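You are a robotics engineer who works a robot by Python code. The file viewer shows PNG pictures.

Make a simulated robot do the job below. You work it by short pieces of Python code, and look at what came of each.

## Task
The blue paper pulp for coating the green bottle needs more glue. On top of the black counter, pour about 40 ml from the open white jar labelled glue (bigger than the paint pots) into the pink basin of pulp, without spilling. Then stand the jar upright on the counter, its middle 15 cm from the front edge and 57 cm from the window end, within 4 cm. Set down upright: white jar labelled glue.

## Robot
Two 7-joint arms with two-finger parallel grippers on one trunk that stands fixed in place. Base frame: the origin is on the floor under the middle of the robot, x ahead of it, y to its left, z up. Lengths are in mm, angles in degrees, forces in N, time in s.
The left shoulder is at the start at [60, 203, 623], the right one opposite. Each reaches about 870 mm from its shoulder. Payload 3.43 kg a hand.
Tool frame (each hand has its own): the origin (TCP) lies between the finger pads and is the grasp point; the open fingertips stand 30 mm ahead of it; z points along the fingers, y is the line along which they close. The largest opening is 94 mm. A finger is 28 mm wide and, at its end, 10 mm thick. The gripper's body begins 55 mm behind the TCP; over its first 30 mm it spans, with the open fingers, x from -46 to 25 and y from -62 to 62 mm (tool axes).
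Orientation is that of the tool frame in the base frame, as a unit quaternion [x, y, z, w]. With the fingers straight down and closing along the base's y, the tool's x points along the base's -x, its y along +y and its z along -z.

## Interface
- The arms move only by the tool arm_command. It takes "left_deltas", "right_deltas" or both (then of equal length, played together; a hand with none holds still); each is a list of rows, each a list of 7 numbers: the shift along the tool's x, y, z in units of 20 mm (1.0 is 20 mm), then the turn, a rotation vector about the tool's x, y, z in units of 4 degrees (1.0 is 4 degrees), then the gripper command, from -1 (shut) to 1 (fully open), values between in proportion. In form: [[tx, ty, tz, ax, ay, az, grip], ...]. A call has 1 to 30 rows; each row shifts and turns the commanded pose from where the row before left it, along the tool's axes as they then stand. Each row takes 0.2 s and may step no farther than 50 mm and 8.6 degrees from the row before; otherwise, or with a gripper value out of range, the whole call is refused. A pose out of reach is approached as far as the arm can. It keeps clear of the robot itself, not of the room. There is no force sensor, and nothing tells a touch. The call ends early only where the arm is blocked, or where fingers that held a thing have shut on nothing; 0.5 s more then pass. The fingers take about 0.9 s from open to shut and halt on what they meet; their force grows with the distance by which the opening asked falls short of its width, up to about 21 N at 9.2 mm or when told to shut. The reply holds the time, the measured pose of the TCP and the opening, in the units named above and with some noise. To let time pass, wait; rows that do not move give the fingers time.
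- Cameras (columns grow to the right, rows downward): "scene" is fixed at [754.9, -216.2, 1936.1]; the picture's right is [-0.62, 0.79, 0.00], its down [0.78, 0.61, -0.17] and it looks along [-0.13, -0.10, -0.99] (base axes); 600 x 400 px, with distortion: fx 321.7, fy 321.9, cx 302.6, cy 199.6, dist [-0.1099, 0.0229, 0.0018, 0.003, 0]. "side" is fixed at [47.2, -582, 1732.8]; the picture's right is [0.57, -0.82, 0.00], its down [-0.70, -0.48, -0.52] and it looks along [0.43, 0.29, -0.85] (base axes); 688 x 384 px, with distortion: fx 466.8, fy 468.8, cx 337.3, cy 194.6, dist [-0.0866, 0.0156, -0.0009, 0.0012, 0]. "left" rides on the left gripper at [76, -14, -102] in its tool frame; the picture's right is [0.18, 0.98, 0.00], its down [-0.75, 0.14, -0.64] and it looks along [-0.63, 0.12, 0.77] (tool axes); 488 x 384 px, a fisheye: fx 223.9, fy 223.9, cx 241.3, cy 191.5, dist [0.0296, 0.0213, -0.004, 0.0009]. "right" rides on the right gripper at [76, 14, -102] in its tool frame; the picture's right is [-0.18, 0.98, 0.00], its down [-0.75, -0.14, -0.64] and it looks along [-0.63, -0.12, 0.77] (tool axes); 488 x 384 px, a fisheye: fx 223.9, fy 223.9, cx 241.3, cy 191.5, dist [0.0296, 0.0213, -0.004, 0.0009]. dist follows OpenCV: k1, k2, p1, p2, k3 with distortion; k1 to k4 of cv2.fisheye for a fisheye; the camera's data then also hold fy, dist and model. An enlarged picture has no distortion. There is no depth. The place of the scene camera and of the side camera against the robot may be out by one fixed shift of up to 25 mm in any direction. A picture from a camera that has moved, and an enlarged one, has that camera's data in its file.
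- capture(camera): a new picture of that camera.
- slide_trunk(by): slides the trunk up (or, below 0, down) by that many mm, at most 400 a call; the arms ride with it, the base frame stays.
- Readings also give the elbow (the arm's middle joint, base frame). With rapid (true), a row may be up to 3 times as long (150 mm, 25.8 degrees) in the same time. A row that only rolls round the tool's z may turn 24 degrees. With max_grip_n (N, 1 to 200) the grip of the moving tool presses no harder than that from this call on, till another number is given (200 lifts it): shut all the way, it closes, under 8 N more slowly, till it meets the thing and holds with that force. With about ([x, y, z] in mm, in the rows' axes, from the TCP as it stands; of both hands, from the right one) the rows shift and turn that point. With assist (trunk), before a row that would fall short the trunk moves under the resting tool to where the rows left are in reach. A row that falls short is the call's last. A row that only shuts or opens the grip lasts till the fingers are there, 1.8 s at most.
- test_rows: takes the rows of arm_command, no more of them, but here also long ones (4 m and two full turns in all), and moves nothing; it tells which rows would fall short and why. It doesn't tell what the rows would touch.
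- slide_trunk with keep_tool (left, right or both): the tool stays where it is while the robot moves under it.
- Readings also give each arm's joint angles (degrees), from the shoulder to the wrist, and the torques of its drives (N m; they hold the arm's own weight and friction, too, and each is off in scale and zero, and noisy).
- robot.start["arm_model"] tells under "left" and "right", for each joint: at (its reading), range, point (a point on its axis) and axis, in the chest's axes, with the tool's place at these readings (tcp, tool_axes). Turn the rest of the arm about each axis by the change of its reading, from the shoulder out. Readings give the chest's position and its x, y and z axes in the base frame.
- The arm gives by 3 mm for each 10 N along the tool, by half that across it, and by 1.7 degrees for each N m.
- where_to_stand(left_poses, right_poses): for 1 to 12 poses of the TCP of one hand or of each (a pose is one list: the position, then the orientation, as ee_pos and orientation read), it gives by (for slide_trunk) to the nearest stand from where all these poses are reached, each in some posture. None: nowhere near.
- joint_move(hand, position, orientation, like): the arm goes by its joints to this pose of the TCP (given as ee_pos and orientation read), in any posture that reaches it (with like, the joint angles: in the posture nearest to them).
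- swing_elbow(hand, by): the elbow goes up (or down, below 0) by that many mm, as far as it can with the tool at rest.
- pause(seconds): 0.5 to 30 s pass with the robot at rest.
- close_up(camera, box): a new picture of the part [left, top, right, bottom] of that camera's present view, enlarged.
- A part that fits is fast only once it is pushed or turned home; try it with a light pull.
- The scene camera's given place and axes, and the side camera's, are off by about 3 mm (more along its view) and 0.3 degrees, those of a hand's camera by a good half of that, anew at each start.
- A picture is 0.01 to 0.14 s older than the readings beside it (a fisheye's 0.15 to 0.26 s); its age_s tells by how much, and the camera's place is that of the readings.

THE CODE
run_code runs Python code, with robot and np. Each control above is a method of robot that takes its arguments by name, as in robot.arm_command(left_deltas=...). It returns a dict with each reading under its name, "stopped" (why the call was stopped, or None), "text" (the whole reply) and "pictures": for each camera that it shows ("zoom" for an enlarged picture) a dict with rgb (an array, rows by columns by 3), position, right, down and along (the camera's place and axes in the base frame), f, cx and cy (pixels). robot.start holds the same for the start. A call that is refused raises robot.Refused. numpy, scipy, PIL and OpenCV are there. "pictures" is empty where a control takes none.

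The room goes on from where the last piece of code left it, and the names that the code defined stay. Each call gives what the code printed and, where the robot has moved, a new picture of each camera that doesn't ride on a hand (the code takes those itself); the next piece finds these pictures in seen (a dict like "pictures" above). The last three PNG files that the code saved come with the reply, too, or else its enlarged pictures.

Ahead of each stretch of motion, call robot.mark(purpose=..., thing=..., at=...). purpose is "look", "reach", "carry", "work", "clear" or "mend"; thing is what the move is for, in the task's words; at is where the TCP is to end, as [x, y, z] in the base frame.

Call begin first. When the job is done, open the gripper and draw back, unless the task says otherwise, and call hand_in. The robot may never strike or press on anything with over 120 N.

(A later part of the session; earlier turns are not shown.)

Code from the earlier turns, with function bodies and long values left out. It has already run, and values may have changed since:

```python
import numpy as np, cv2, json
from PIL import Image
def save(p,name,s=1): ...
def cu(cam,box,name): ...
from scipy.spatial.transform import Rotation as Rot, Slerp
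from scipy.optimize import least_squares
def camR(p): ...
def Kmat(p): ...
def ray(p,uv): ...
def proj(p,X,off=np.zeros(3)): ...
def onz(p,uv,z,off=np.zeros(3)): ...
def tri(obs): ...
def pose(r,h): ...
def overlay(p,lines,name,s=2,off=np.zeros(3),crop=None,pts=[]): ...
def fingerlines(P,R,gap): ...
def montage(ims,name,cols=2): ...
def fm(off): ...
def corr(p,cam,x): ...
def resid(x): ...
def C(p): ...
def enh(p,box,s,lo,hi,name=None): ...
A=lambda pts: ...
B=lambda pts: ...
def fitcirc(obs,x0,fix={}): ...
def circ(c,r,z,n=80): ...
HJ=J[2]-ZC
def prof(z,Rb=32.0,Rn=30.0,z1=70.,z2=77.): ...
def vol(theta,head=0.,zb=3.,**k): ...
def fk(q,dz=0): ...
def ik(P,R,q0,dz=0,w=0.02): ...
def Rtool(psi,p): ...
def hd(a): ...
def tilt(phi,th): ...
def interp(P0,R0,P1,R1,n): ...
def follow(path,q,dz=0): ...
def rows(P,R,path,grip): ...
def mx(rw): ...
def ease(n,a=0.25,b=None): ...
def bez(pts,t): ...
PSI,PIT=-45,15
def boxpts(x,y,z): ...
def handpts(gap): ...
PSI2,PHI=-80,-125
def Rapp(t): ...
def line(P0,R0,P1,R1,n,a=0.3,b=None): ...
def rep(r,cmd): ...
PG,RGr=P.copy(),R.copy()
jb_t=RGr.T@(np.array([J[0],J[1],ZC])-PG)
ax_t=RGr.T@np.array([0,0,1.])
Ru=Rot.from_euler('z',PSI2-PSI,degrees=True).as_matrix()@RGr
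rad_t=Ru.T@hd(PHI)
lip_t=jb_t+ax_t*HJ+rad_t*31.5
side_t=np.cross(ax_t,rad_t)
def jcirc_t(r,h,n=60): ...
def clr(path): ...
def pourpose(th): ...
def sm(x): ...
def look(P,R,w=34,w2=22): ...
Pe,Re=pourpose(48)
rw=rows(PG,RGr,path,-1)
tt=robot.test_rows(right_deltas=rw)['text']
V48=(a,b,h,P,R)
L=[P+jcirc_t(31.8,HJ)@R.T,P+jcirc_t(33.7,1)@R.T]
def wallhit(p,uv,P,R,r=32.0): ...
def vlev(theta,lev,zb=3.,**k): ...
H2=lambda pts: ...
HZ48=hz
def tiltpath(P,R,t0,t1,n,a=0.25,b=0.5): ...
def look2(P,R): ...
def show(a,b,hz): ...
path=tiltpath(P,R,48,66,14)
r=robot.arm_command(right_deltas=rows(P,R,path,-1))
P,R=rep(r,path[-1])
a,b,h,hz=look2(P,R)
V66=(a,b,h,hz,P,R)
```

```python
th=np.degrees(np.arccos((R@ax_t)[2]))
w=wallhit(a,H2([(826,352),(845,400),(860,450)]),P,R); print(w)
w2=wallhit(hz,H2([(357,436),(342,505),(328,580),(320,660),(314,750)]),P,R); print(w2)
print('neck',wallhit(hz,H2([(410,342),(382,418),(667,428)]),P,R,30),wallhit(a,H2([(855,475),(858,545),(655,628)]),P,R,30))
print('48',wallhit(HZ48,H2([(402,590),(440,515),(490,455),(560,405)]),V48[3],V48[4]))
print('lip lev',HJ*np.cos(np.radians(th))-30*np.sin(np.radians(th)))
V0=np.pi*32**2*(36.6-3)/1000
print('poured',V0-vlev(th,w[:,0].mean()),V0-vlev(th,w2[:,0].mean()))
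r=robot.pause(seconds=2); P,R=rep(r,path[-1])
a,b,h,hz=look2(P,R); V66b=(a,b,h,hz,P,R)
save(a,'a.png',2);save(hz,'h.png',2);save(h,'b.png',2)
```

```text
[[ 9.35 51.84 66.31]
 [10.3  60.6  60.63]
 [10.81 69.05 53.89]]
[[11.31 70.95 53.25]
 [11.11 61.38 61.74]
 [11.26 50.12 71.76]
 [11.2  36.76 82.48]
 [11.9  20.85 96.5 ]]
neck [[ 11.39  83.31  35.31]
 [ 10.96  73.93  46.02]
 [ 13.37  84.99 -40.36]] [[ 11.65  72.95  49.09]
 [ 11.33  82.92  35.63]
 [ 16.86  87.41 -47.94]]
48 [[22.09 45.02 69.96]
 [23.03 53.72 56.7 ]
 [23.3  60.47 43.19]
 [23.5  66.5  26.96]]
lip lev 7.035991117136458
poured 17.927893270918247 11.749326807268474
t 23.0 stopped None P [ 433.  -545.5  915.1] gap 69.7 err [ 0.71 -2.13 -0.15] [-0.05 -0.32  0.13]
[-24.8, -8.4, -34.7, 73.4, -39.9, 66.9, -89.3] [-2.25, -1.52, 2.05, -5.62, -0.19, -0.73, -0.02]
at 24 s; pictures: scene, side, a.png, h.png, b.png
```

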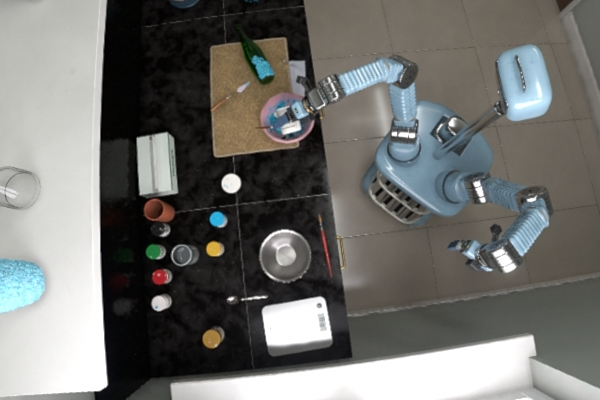

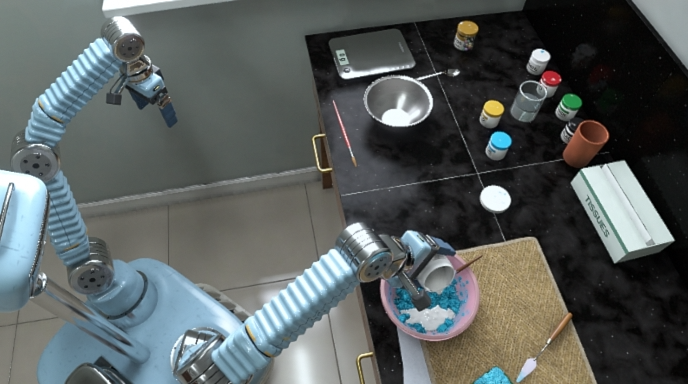

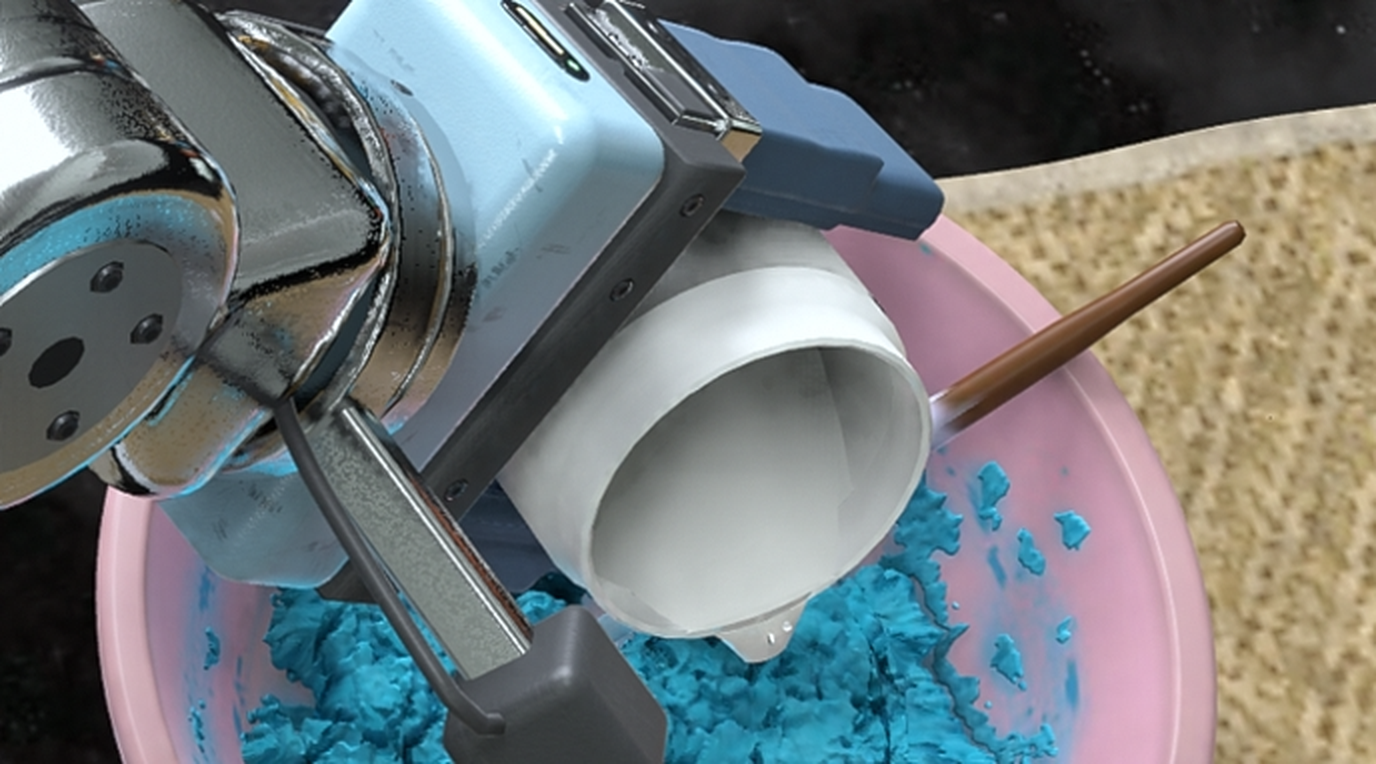

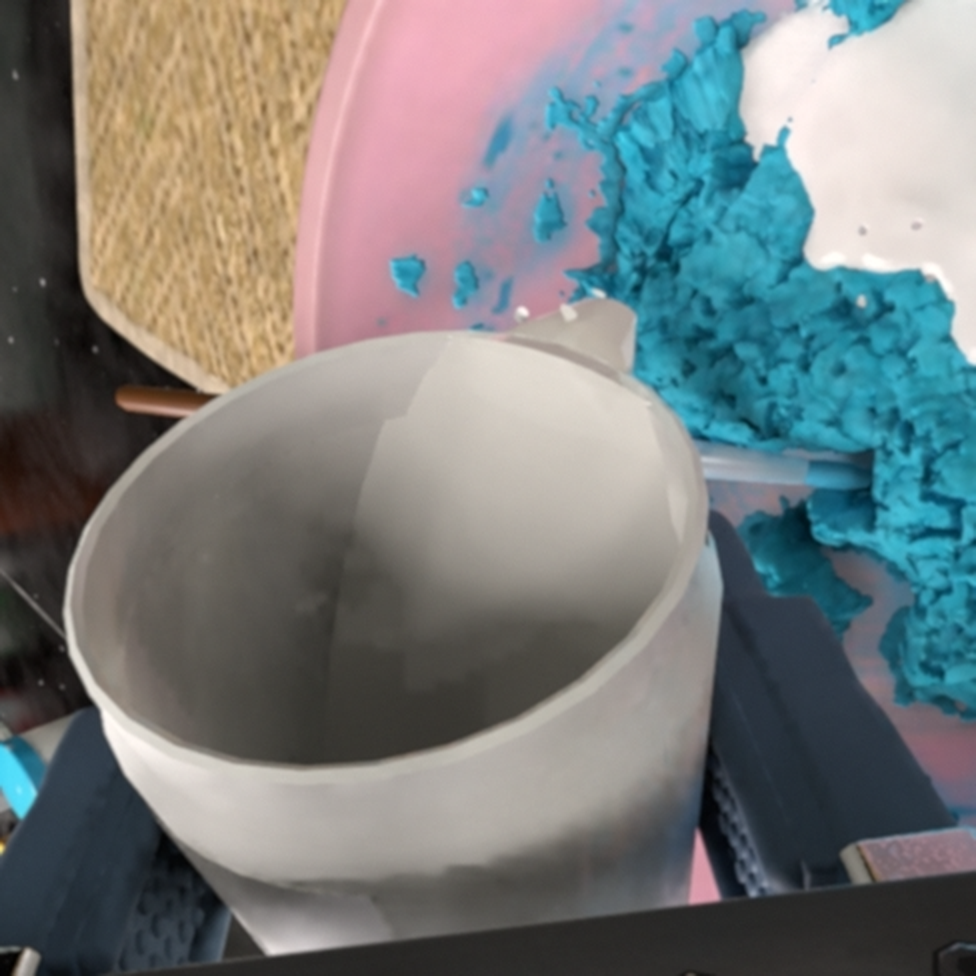

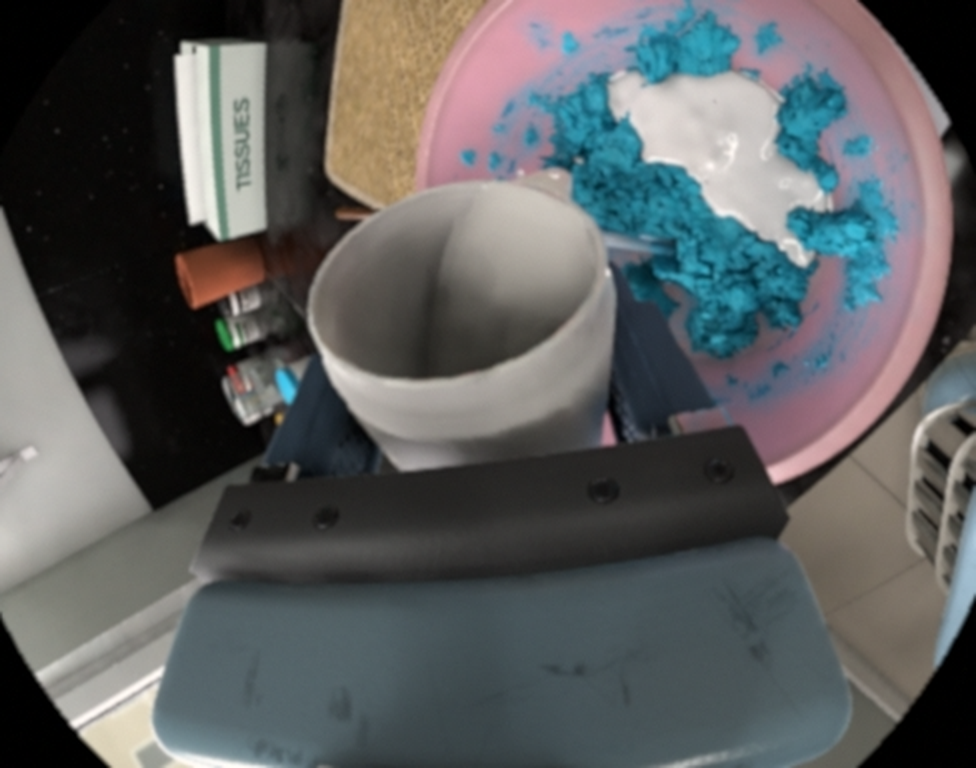

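```python
def rimfit(p,P,R,inn,out,free3=True):
    b0=P+R@(jb_t+ax_t*HJ); a_=R@ax_t
    def f(x):
        o=np.array(p['position'])+x; res=[]
        for uv,rr in ((inn,29.93),(out,31.8)):
            if uv is None: continue
            d=ray(p,uv); t=((b0-o)@a_)/(d@a_); X=o+d*t[:,None]; res+=list(np.linalg.norm(X-b0,axis=1)-rr)
        return np.r_[res,x*(0.02 if free3 else 0.15)]
    s=least_squares(f,np.zeros(3)); q=dict(p); q['position']=np.array(p['position'])+s.x
    print('rimfit',s.x,np.std(s.fun[:-3]).round(2)); return q
hin=H2([(80,600),(90,545),(125,485),(180,430),(250,383),(330,352),(90,660),(135,715),(200,748),(300,764),(420,750),(530,706),(620,642),(675,570),(695,500)])
hout=H2([(64,605),(80,535),(130,465),(215,396),(300,357),(400,335),(706,480),(693,435),(310,783),(430,768),(540,720)])
q=rimfit(hz,P,R,hin,hout)
print(wallhit(q,H2([(385,425),(368,475),(350,540),(336,600),(330,680),(326,750)]),P,R))
print(wallhit(q,H2([(445,347),(420,385),(408,414),(651,405),(660,460),(672,525)]),P,R,29.93))
q0_=rimfit(V66[3],*V66[4:],hin,hout)
print(wallhit(q0_,H2([(357,436),(342,505),(328,580),(320,660),(314,750)]),*V66[4:]))
print(wallhit(q0_,H2([(410,342),(382,418),(667,428),(675,520)]),*V66[4:],29.93))
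q48=rimfit(HZ48,V48[3],V48[4],H2([(84,570),(110,480),(170,405),(270,325),(400,272),(540,253),(680,268),(790,335),(843,450),(820,540),(730,660),(590,738),(400,782),(220,755),(110,665)]),H2([(69,570),(110,450),(260,318),(400,261),(540,239),(690,260),(800,322),(860,440),(400,800),(600,750)]))
print(wallhit(q48,H2([(402,590),(440,515),(490,455),(560,405),(640,379),(720,398),(790,475)]),V48[3],V48[4]))
enh(hz,(130,140,370,400),5,60,215,'h.png'); enh(a,(285,160,475,340),6,110,220,'a.png')
```

```text
rimfit [ 0.96 -1.65 -0.8 ] 0.31
[[ 9.66 73.27 46.65]
 [ 9.72 66.57 53.67]
 [ 9.92 57.25 62.79]
 [10.39 48.11 71.63]
 [ 9.78 34.04 81.86]
 [ 9.82 20.98 92.3 ]]
[[  9.91  83.93  28.27]
 [  9.97  79.3   35.82]
 [  9.76  75.6   40.16]
 [ 10.26  85.23 -28.1 ]
 [  9.24  80.17 -32.41]
 [  9.21  74.81 -40.06]]
rimfit [ 0.95 -1.65 -0.71] 0.31
[[12.16 72.69 53.59]
 [11.97 63.31 61.92]
 [12.13 52.27 71.76]
 [12.05 39.14 82.27]
 [12.71 23.47 95.99]]
[[ 12.25  84.84  35.98]
 [ 11.87  75.67  46.5 ]
 [ 11.97  84.96 -35.42]
 [ 10.41  76.29 -41.97]]
rimfit [ 1.57 -0.41  0.6 ] 0.28
[[ 23.86  46.1   72.63]
 [ 24.45  54.41  59.43]
 [ 24.36  60.82  46.05]
 [ 24.1   66.47  30.06]
 [ 24.27  70.56  13.13]
 [ 24.16  71.23  -3.97]
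 [ 23.32  67.53 -21.8 ]]
at 24 s; pictures: h.png, a.png
```

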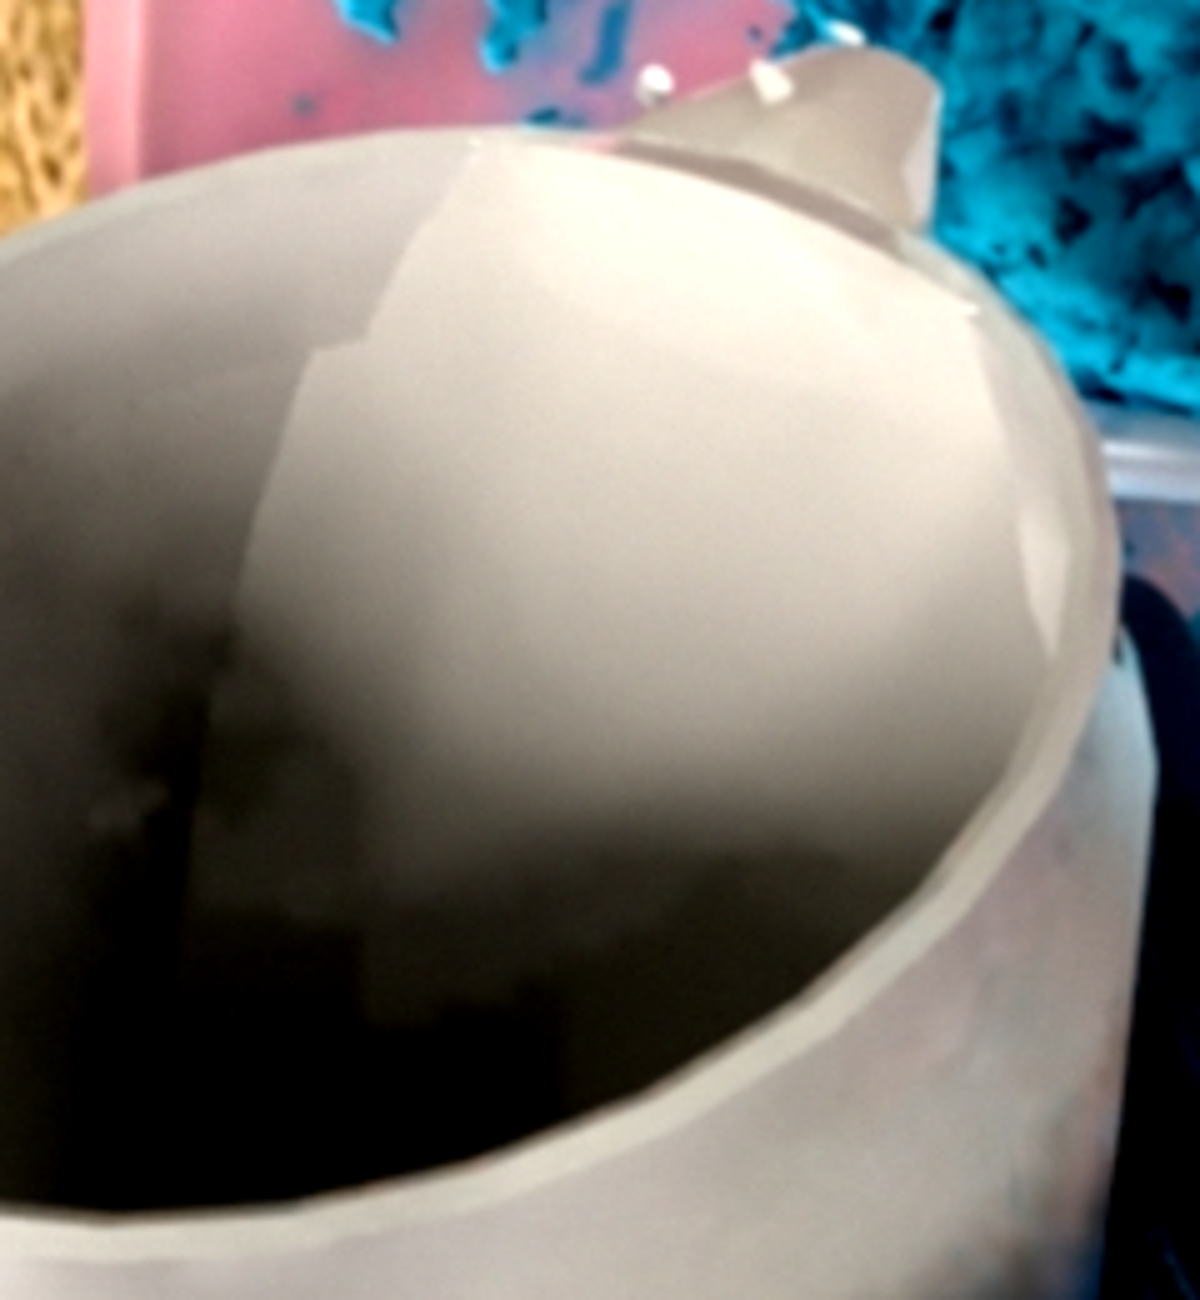

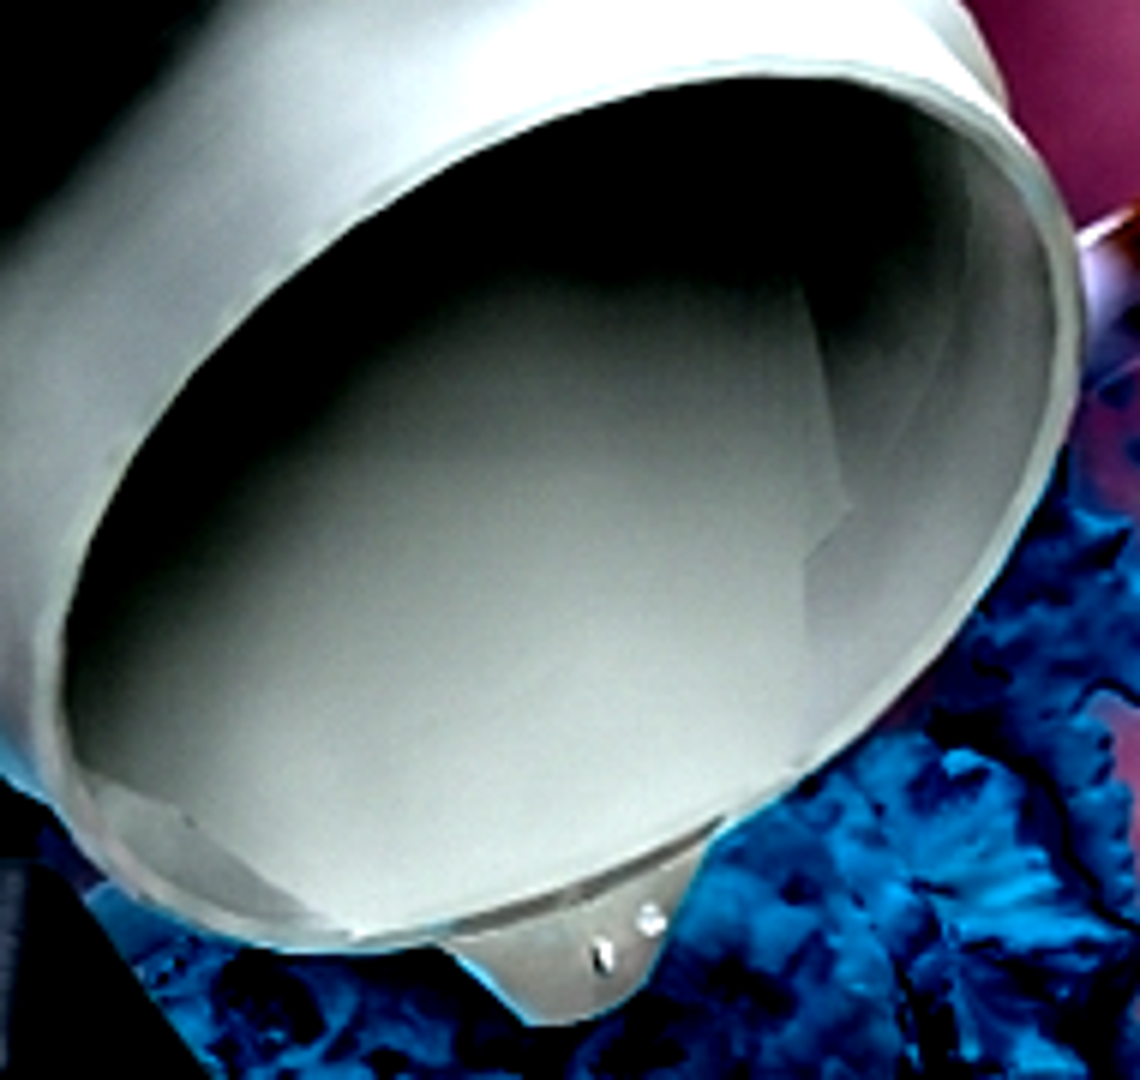

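```python
path=tiltpath(P,R,66,70.5,7)
dP=P-pourpose(66)[0]
path=[(pourpose(66.14+(70.6-66.14)*t)[0]+dP,tilt(PHI,(70.6-66.14)*t)@R) for t in ease(7,0.25,0.5)]
rw=rows(P,R,path,-1)+[[0,0,0,0,0,0,-1]]*8
r=robot.arm_command(right_deltas=rw); P,R=rep(r,path[-1]); T70=r['t']
rz=robot.close_up(camera='right',box=[150,60,350,210]); hz=rz['pictures']['zoom']; print(rz.get('t'),hz['age_s'])
V70=(hz,P,R)
print('tilt',np.degrees(np.arccos((R@ax_t)[2])),'lip',P+R@lip_t)
save(hz,'h.png',2); enh(hz,(130,140,370,400),5,60,215,'a.png')
```

```text
t 30.1 stopped None P [ 429.7 -542.2  918.6] gap 69.7 err [-2.87  3.91 -0.57] [ 0.24  0.26 -0.13]
[-25.0, -8.7, -35.9, 72.1, -35.6, 66.9, -89.5] [-2.35, -1.04, 2.02, -5.52, -0.11, -0.74, -0.03]
None 0.215
tilt 70.65030523557908 lip [ 397.82 -581.19  907.25]
at 30 s; pictures: scene, side, h.png, a.png
```

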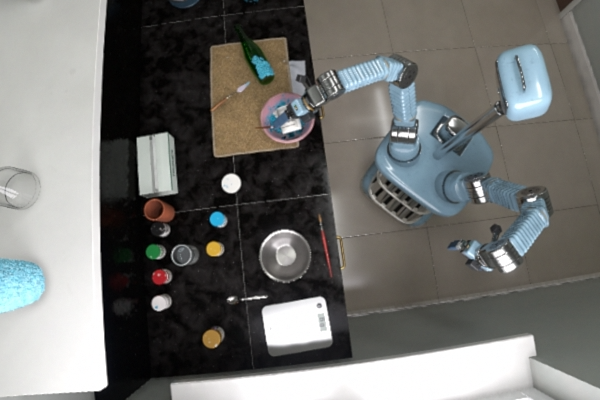

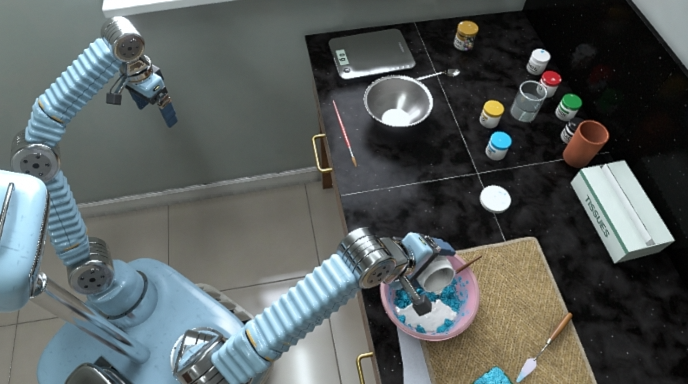

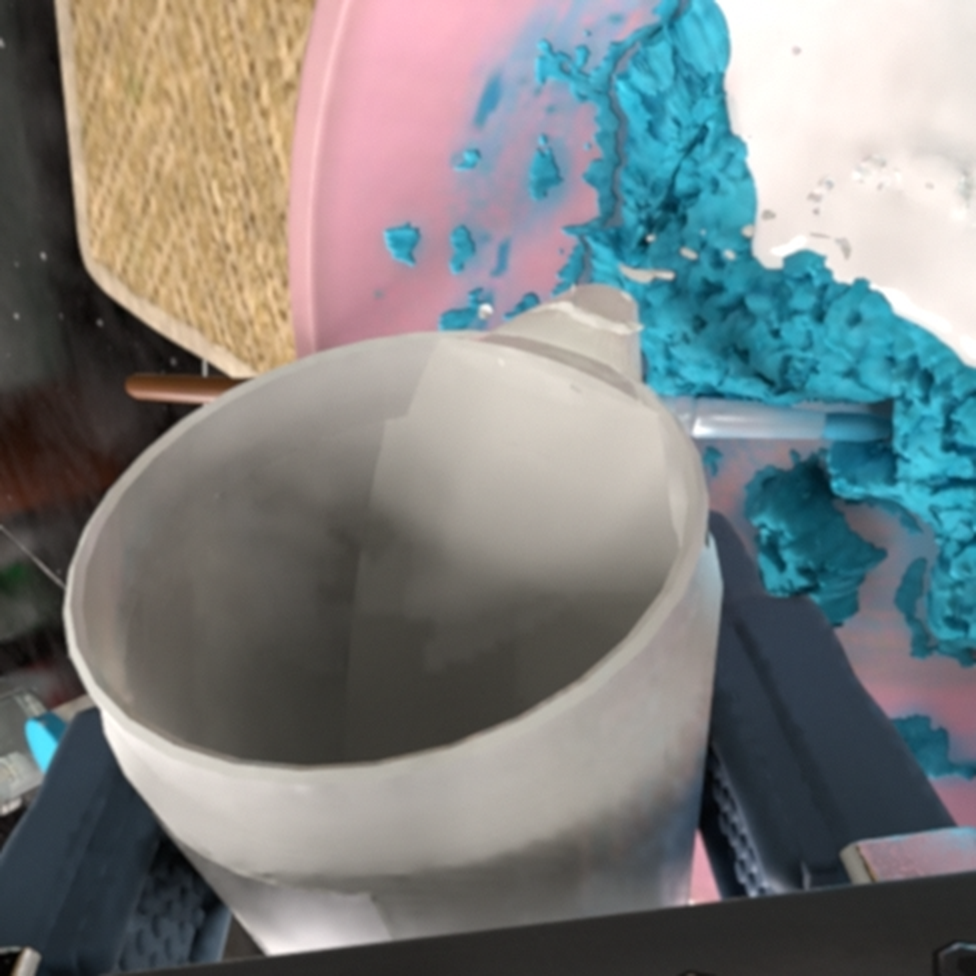

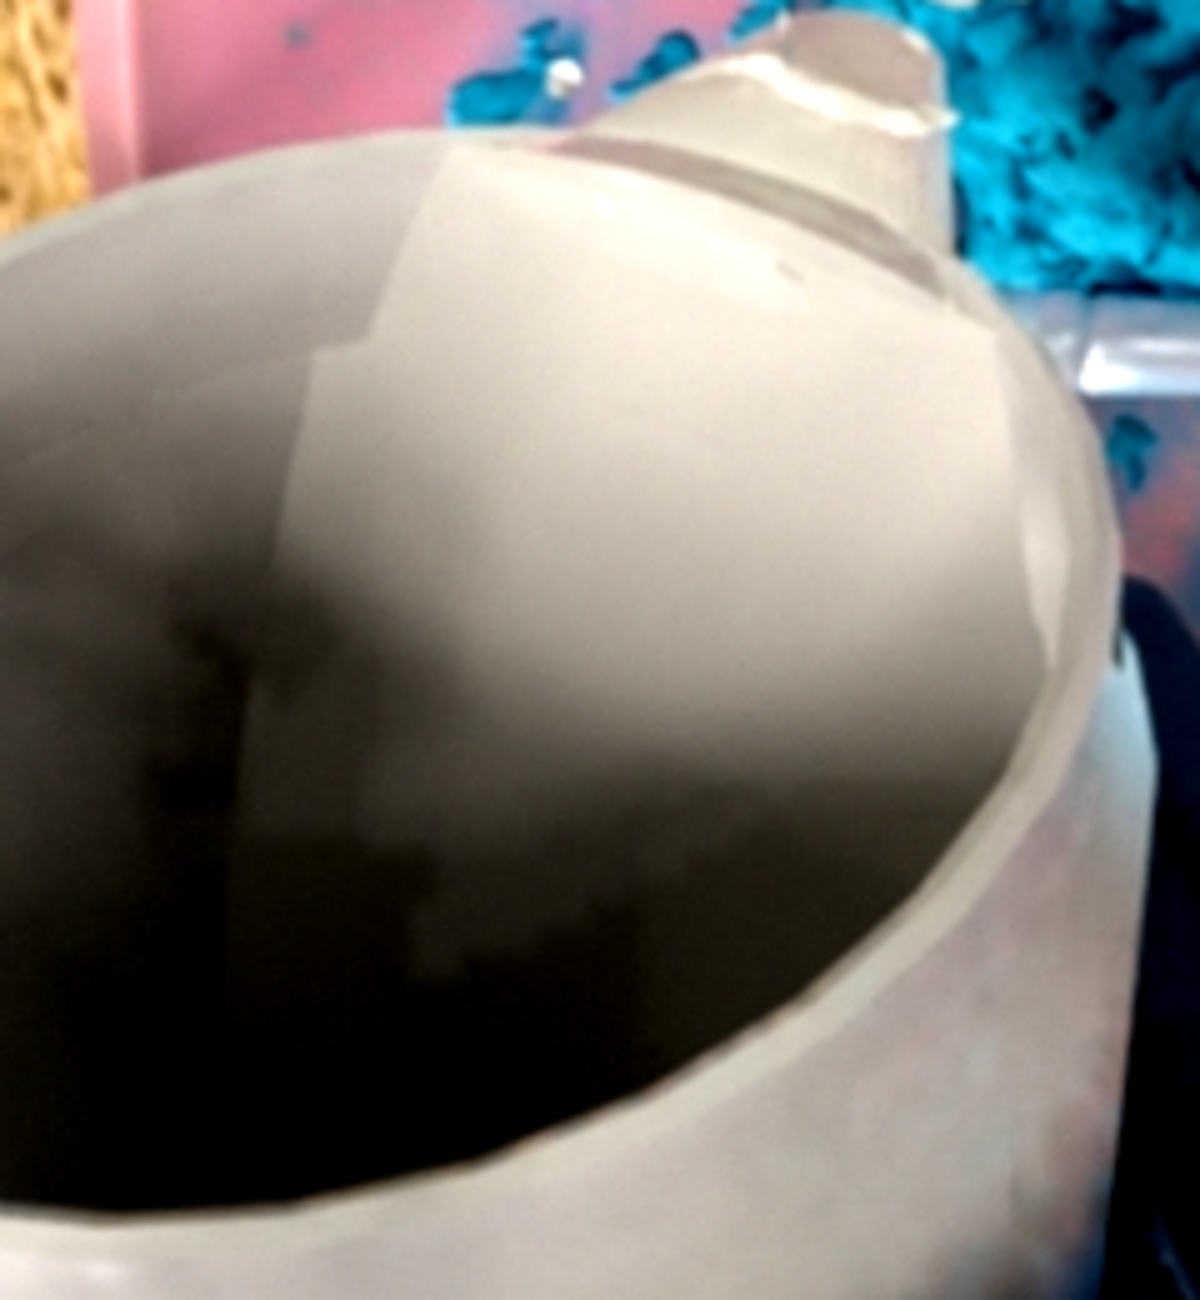

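```python
q=rimfit(hz,P,R,hin,hout)
w=wallhit(q,H2([(385,425),(375,480),(362,545),(355,600),(350,670),(347,740)]),P,R)
wn=wallhit(q,H2([(437,342),(422,378),(408,415),(657,412)]),P,R,29.93)
th=np.degrees(np.arccos((R@ax_t)[2])); lev=np.r_[w[:,0],wn[:,0]].mean(); l0=HJ*np.cos(np.radians(th))-30*np.sin(np.radians(th))
kw=dict(z1=73.3,z2=75.5); V0=np.pi*32**2*(36.4-3)/1000
print(w[:,0],wn[:,0],'head',lev-l0,'poured',V0-vlev(th,lev,**kw))
ts=np.arange(0,12,0.2); pv=np.array([V0-vlev(th,l0+((lev-l0)**-2.5+2.5*0.02/4.7*t)**-0.4,**kw) for t in ts]); print(pv[::5])
tstop=ts[np.argmax(pv>=39.7)] if pv.max()>=39.7 else 12
nh=int(np.clip((tstop-4.0)/0.2,0,14)); print('tstop',tstop,'hold rows',nh)
path=tiltpath(P,R,70.65,48,9,0.2,0.4)
rw=[[0,0,0,0,0,0,-1]]*nh+rows(P,R,path,-1)+[[0,0,0,0,0,0,-1]]*6
r=robot.arm_command(right_deltas=rw); P,R=rep(r,path[-1])
print('tilt',np.degrees(np.arccos((R@ax_t)[2])),'lip',P+R@lip_t)
a,b,h=look(P,R); hz=robot.close_up(camera='right',box=[150,80,320,200])['pictures']['zoom']; V48b=(a,b,h,hz,P,R)
save(a,'a.png',2);save(hz,'h.png',2);save(h,'b.png',2)
```

```text
rimfit [-0.91  0.39  0.8 ] 0.31
[3.55 3.27 3.45 3.44 3.29 3.41] [3.54 3.44 3.44 3.99] head 3.54788281351523 poured 34.37563486849179
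[34.38 35.85 36.96 37.83 38.53 39.13 39.63 40.07 40.45 40.79 41.1  41.37]
tstop 6.2 hold rows 11
t 38.9 stopped None P [ 434.1 -545.1  917.2] gap 69.7 err [ 1.95 -1.52  1.09] [-0.26 -0.11  0.36]
[-23.5, -6.1, -29.5, 76.2, -55.7, 70.2, -90.3] [-2.57, -2.88, 1.82, -5.56, -0.46, -0.59, -0.02]
tilt 47.84675258560738 lip [ 402.19 -584.68  926.18]
at 40 s; pictures: scene, side, a.png, h.png, b.png
```

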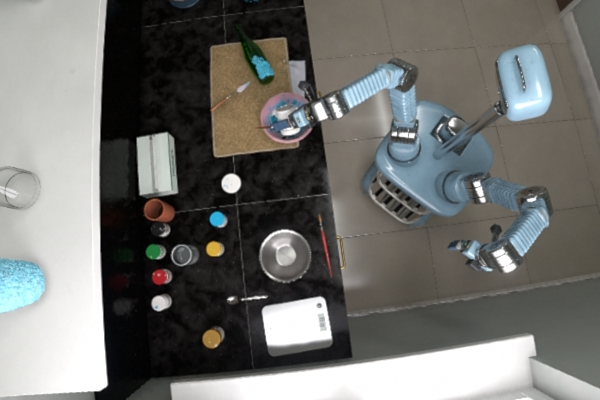

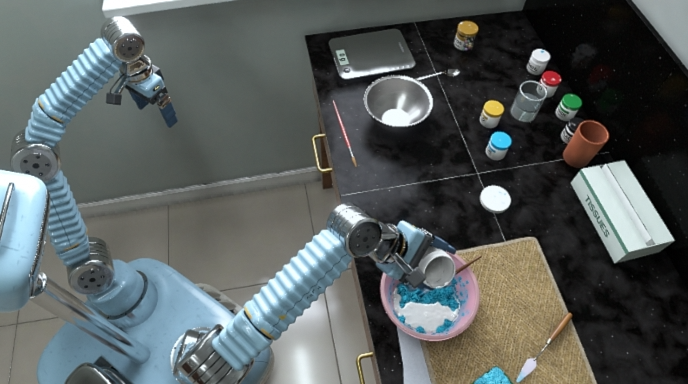

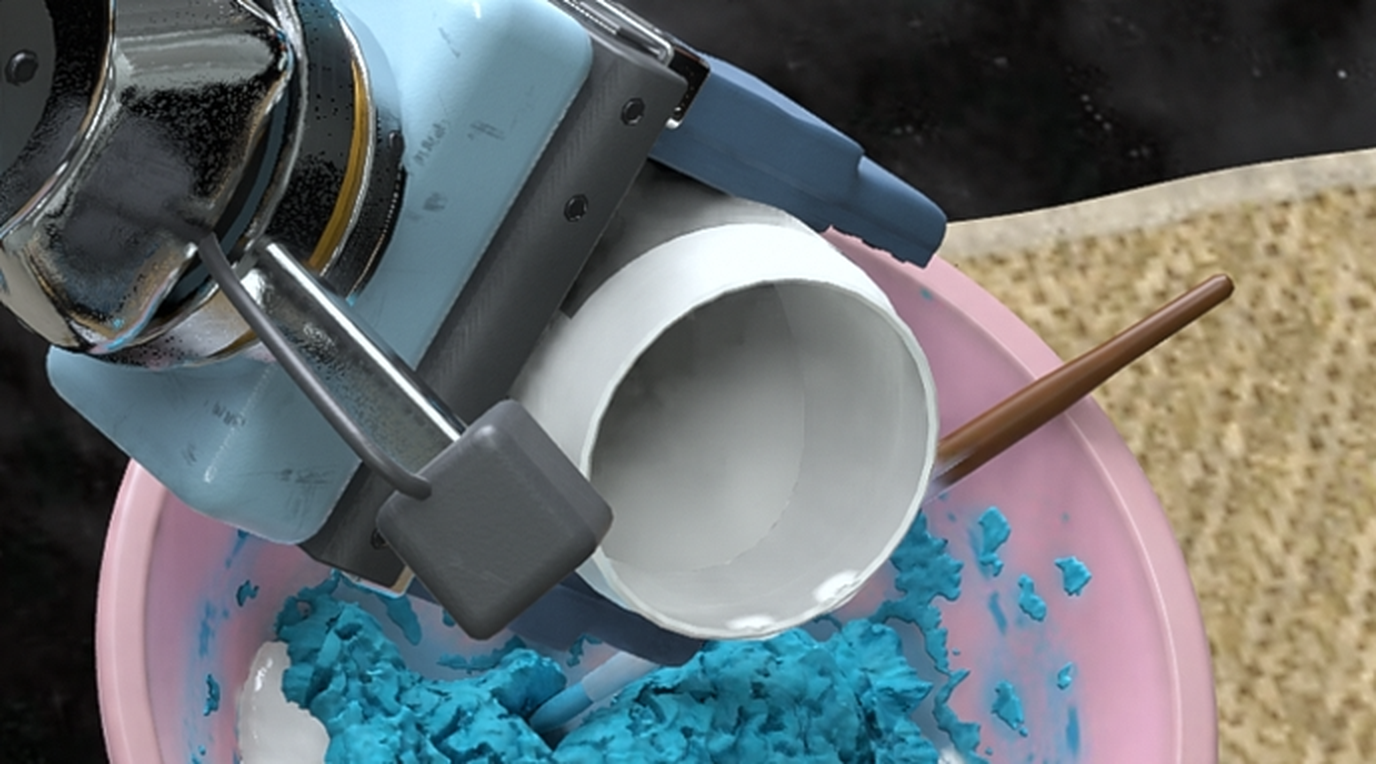

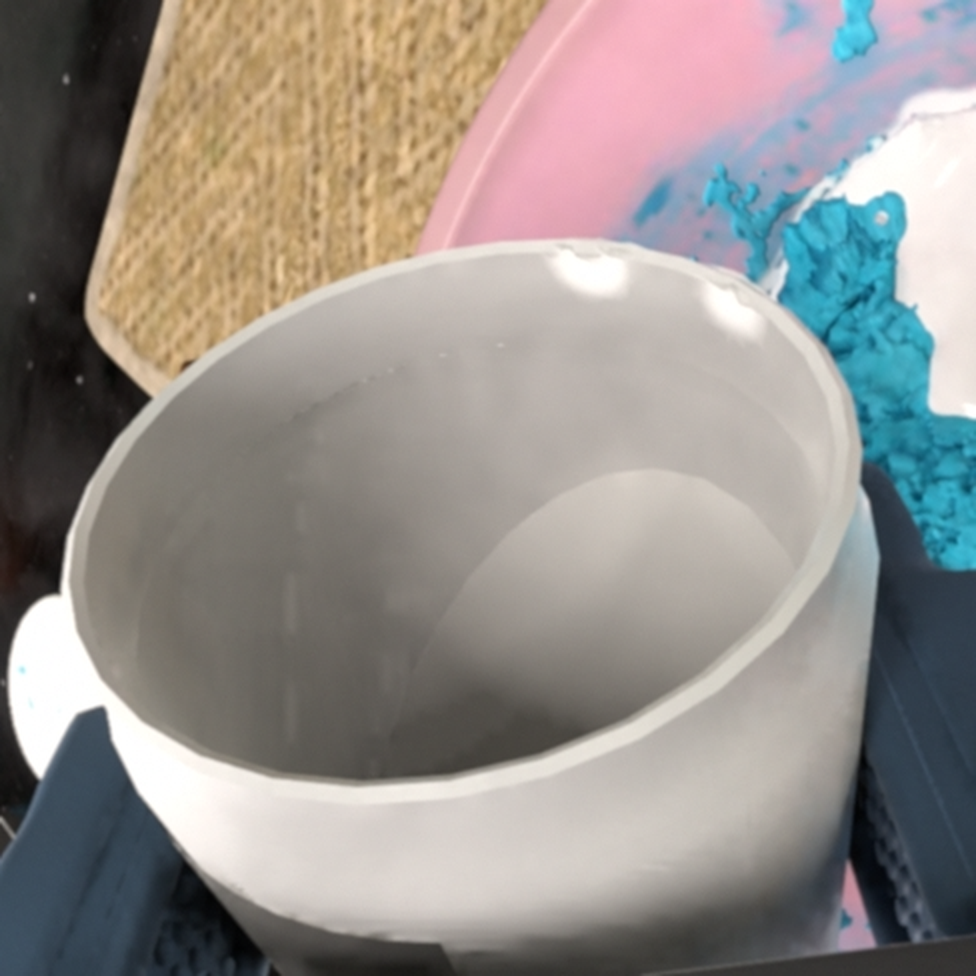

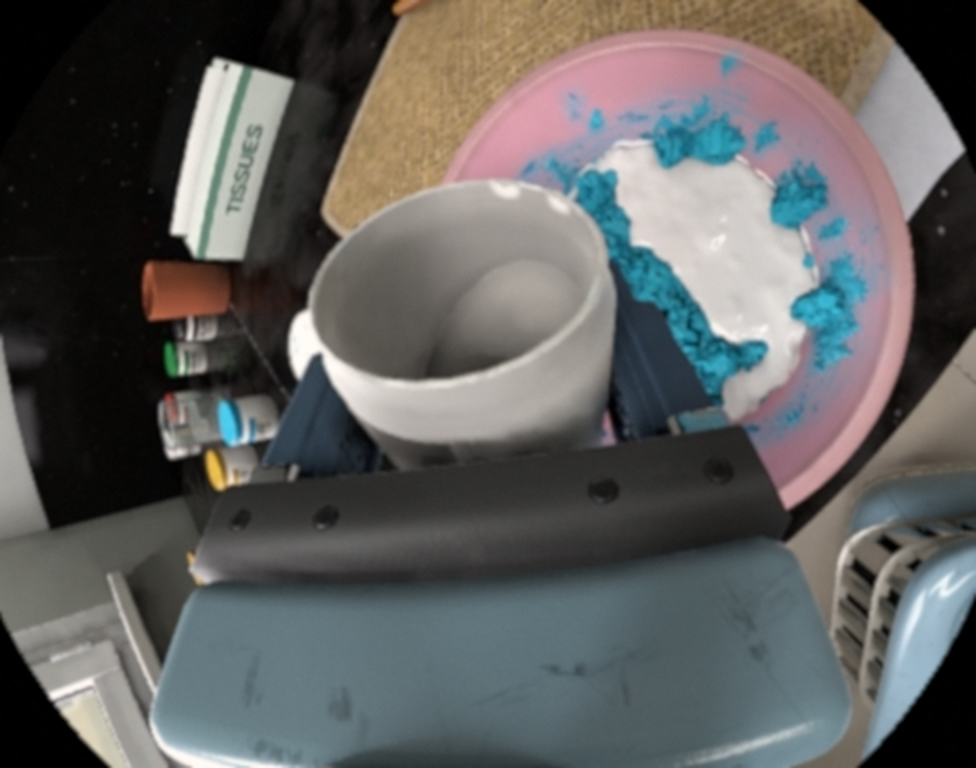

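```python
rin=H2([(84,570),(110,480),(170,405),(270,325),(400,272),(540,253),(680,268),(790,335),(843,450),(820,540),(730,660),(590,738),(400,782),(220,755),(110,665)]);rout=H2([(69,570),(110,450),(260,318),(400,261),(540,239),(690,260),(800,322),(860,440),(400,800),(600,750)])
q=rimfit(hz,P,R,rin,rout)
w=wallhit(q,H2([(420,660),(470,575),(520,520),(580,482),(640,468),(700,477),(750,510),(790,560)]),P,R); print(w)
w2=wallhit(a,H2([(775,290),(795,340),(803,400),(803,460),(785,515),(745,555),(690,572),(640,565)]),P,R); print(w2)
th=np.degrees(np.arccos((R@ax_t)[2]))
for zb in (2,3,5): print(zb,'poured',vlev(47.83,24.2,zb,**kw)-vlev(th,w[1:-1,0].mean(),zb,**kw),vlev(47.83,24.6,zb,**kw)-vlev(th,w2[:,0].mean(),zb,**kw))
a2=cu('side',[370,230,500,350],'basin_side2'); b2=cu('scene',[250,85,325,150],'basin_scene2')
```

```text
rimfit [ 1.19 -0.55  0.34] 0.27
[[ 16.23  33.47  74.43]
 [ 16.51  43.73  56.91]
 [ 16.7   50.58  43.06]
 [ 16.68  55.78  28.64]
 [ 16.56  58.73  15.17]
 [ 16.5   59.92   1.58]
 [ 16.21  58.92 -10.73]
 [ 16.    56.57 -22.49]]
[[ 14.47  28.5   78.36]
 [ 15.96  36.92  67.88]
 [ 15.93  44.53  53.65]
 [ 17.13  52.78  39.22]
 [ 17.96  59.22  23.  ]
 [ 18.27  62.42   5.11]
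 [ 18.74  62.4  -13.1 ]
 [ 18.4   59.09 -26.67]]
2 poured 34.71518974908331 34.16190837953744
3 poured 34.320909362957664 33.79646646564676
5 poured 33.458797504156635 32.98740216891552
basin_side2 {'position': array([  47.2, -582. , 1732.8]), 'right': array([ 0.57, -0.82,  0.  ]), 'down': array([-0.7 , -0.48, -0.52]), 'along': array([ 0.43,  0.29, -0.85]), 'f': 1455.1, 'cx': 34.5, 'cy': -110.2, 'age_s': 0.121, 'rgb': (382, 688, 3)}
basin_scene2 {'position': array([ 754.9, -216.2, 1936.1]), 'right': array([-0.62,  0.79,  0.  ]), 'down': array([ 0.78,  0.61, -0.17]), 'along': array([-0.13, -0.1 , -0.99]), 'f': 1897.5, 'cx': 391.9, 'cy': 689.1, 'age_s': 0.092, 'rgb': (396, 600, 3)}
at 43 s; pictures: basin_side2.png, basin_scene2.png
```

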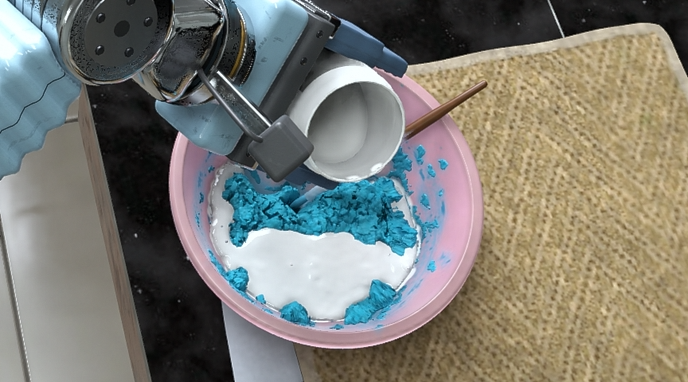

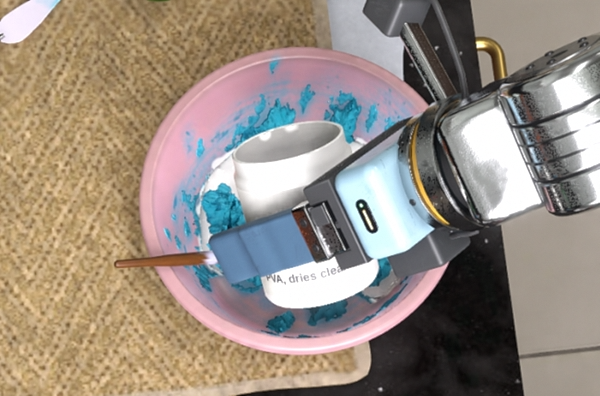

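```python
hz2=robot.close_up(camera='right',box=[150,80,320,200])['pictures']['zoom']
a3,b3,h3=look(P,R)
def edgeim(p,box,s,sig=1.0,gain=40):
    g=np.asarray(p['rgb']).astype(np.float32).mean(2); g=cv2.GaussianBlur(g,(0,0),sig)
    m=np.hypot(cv2.Sobel(g,cv2.CV_32F,1,0),cv2.Sobel(g,cv2.CV_32F,0,1))/8
    im=Image.fromarray(np.clip(m*gain,0,255).astype(np.uint8)[box[1]:box[3],box[0]:box[2]]); return im.resize((im.width*s,im.height*s),Image.BICUBIC)
bx=(170,150,440,400)
Image.merge('RGB',[edgeim(p,bx,4,1.0,70) for p in (HZ48,hz,hz2)]).save('a.png')
bx2=(280,120,490,330)
montage([edgeim(V48[0],bx2,4,0.8,60).convert('RGB'),edgeim(a3,bx2,4,0.8,60).convert('RGB')],'b.png')
save(hz2,'h.png',2)
```

```text
at 47 s; pictures: a.png, b.png, h.png
```

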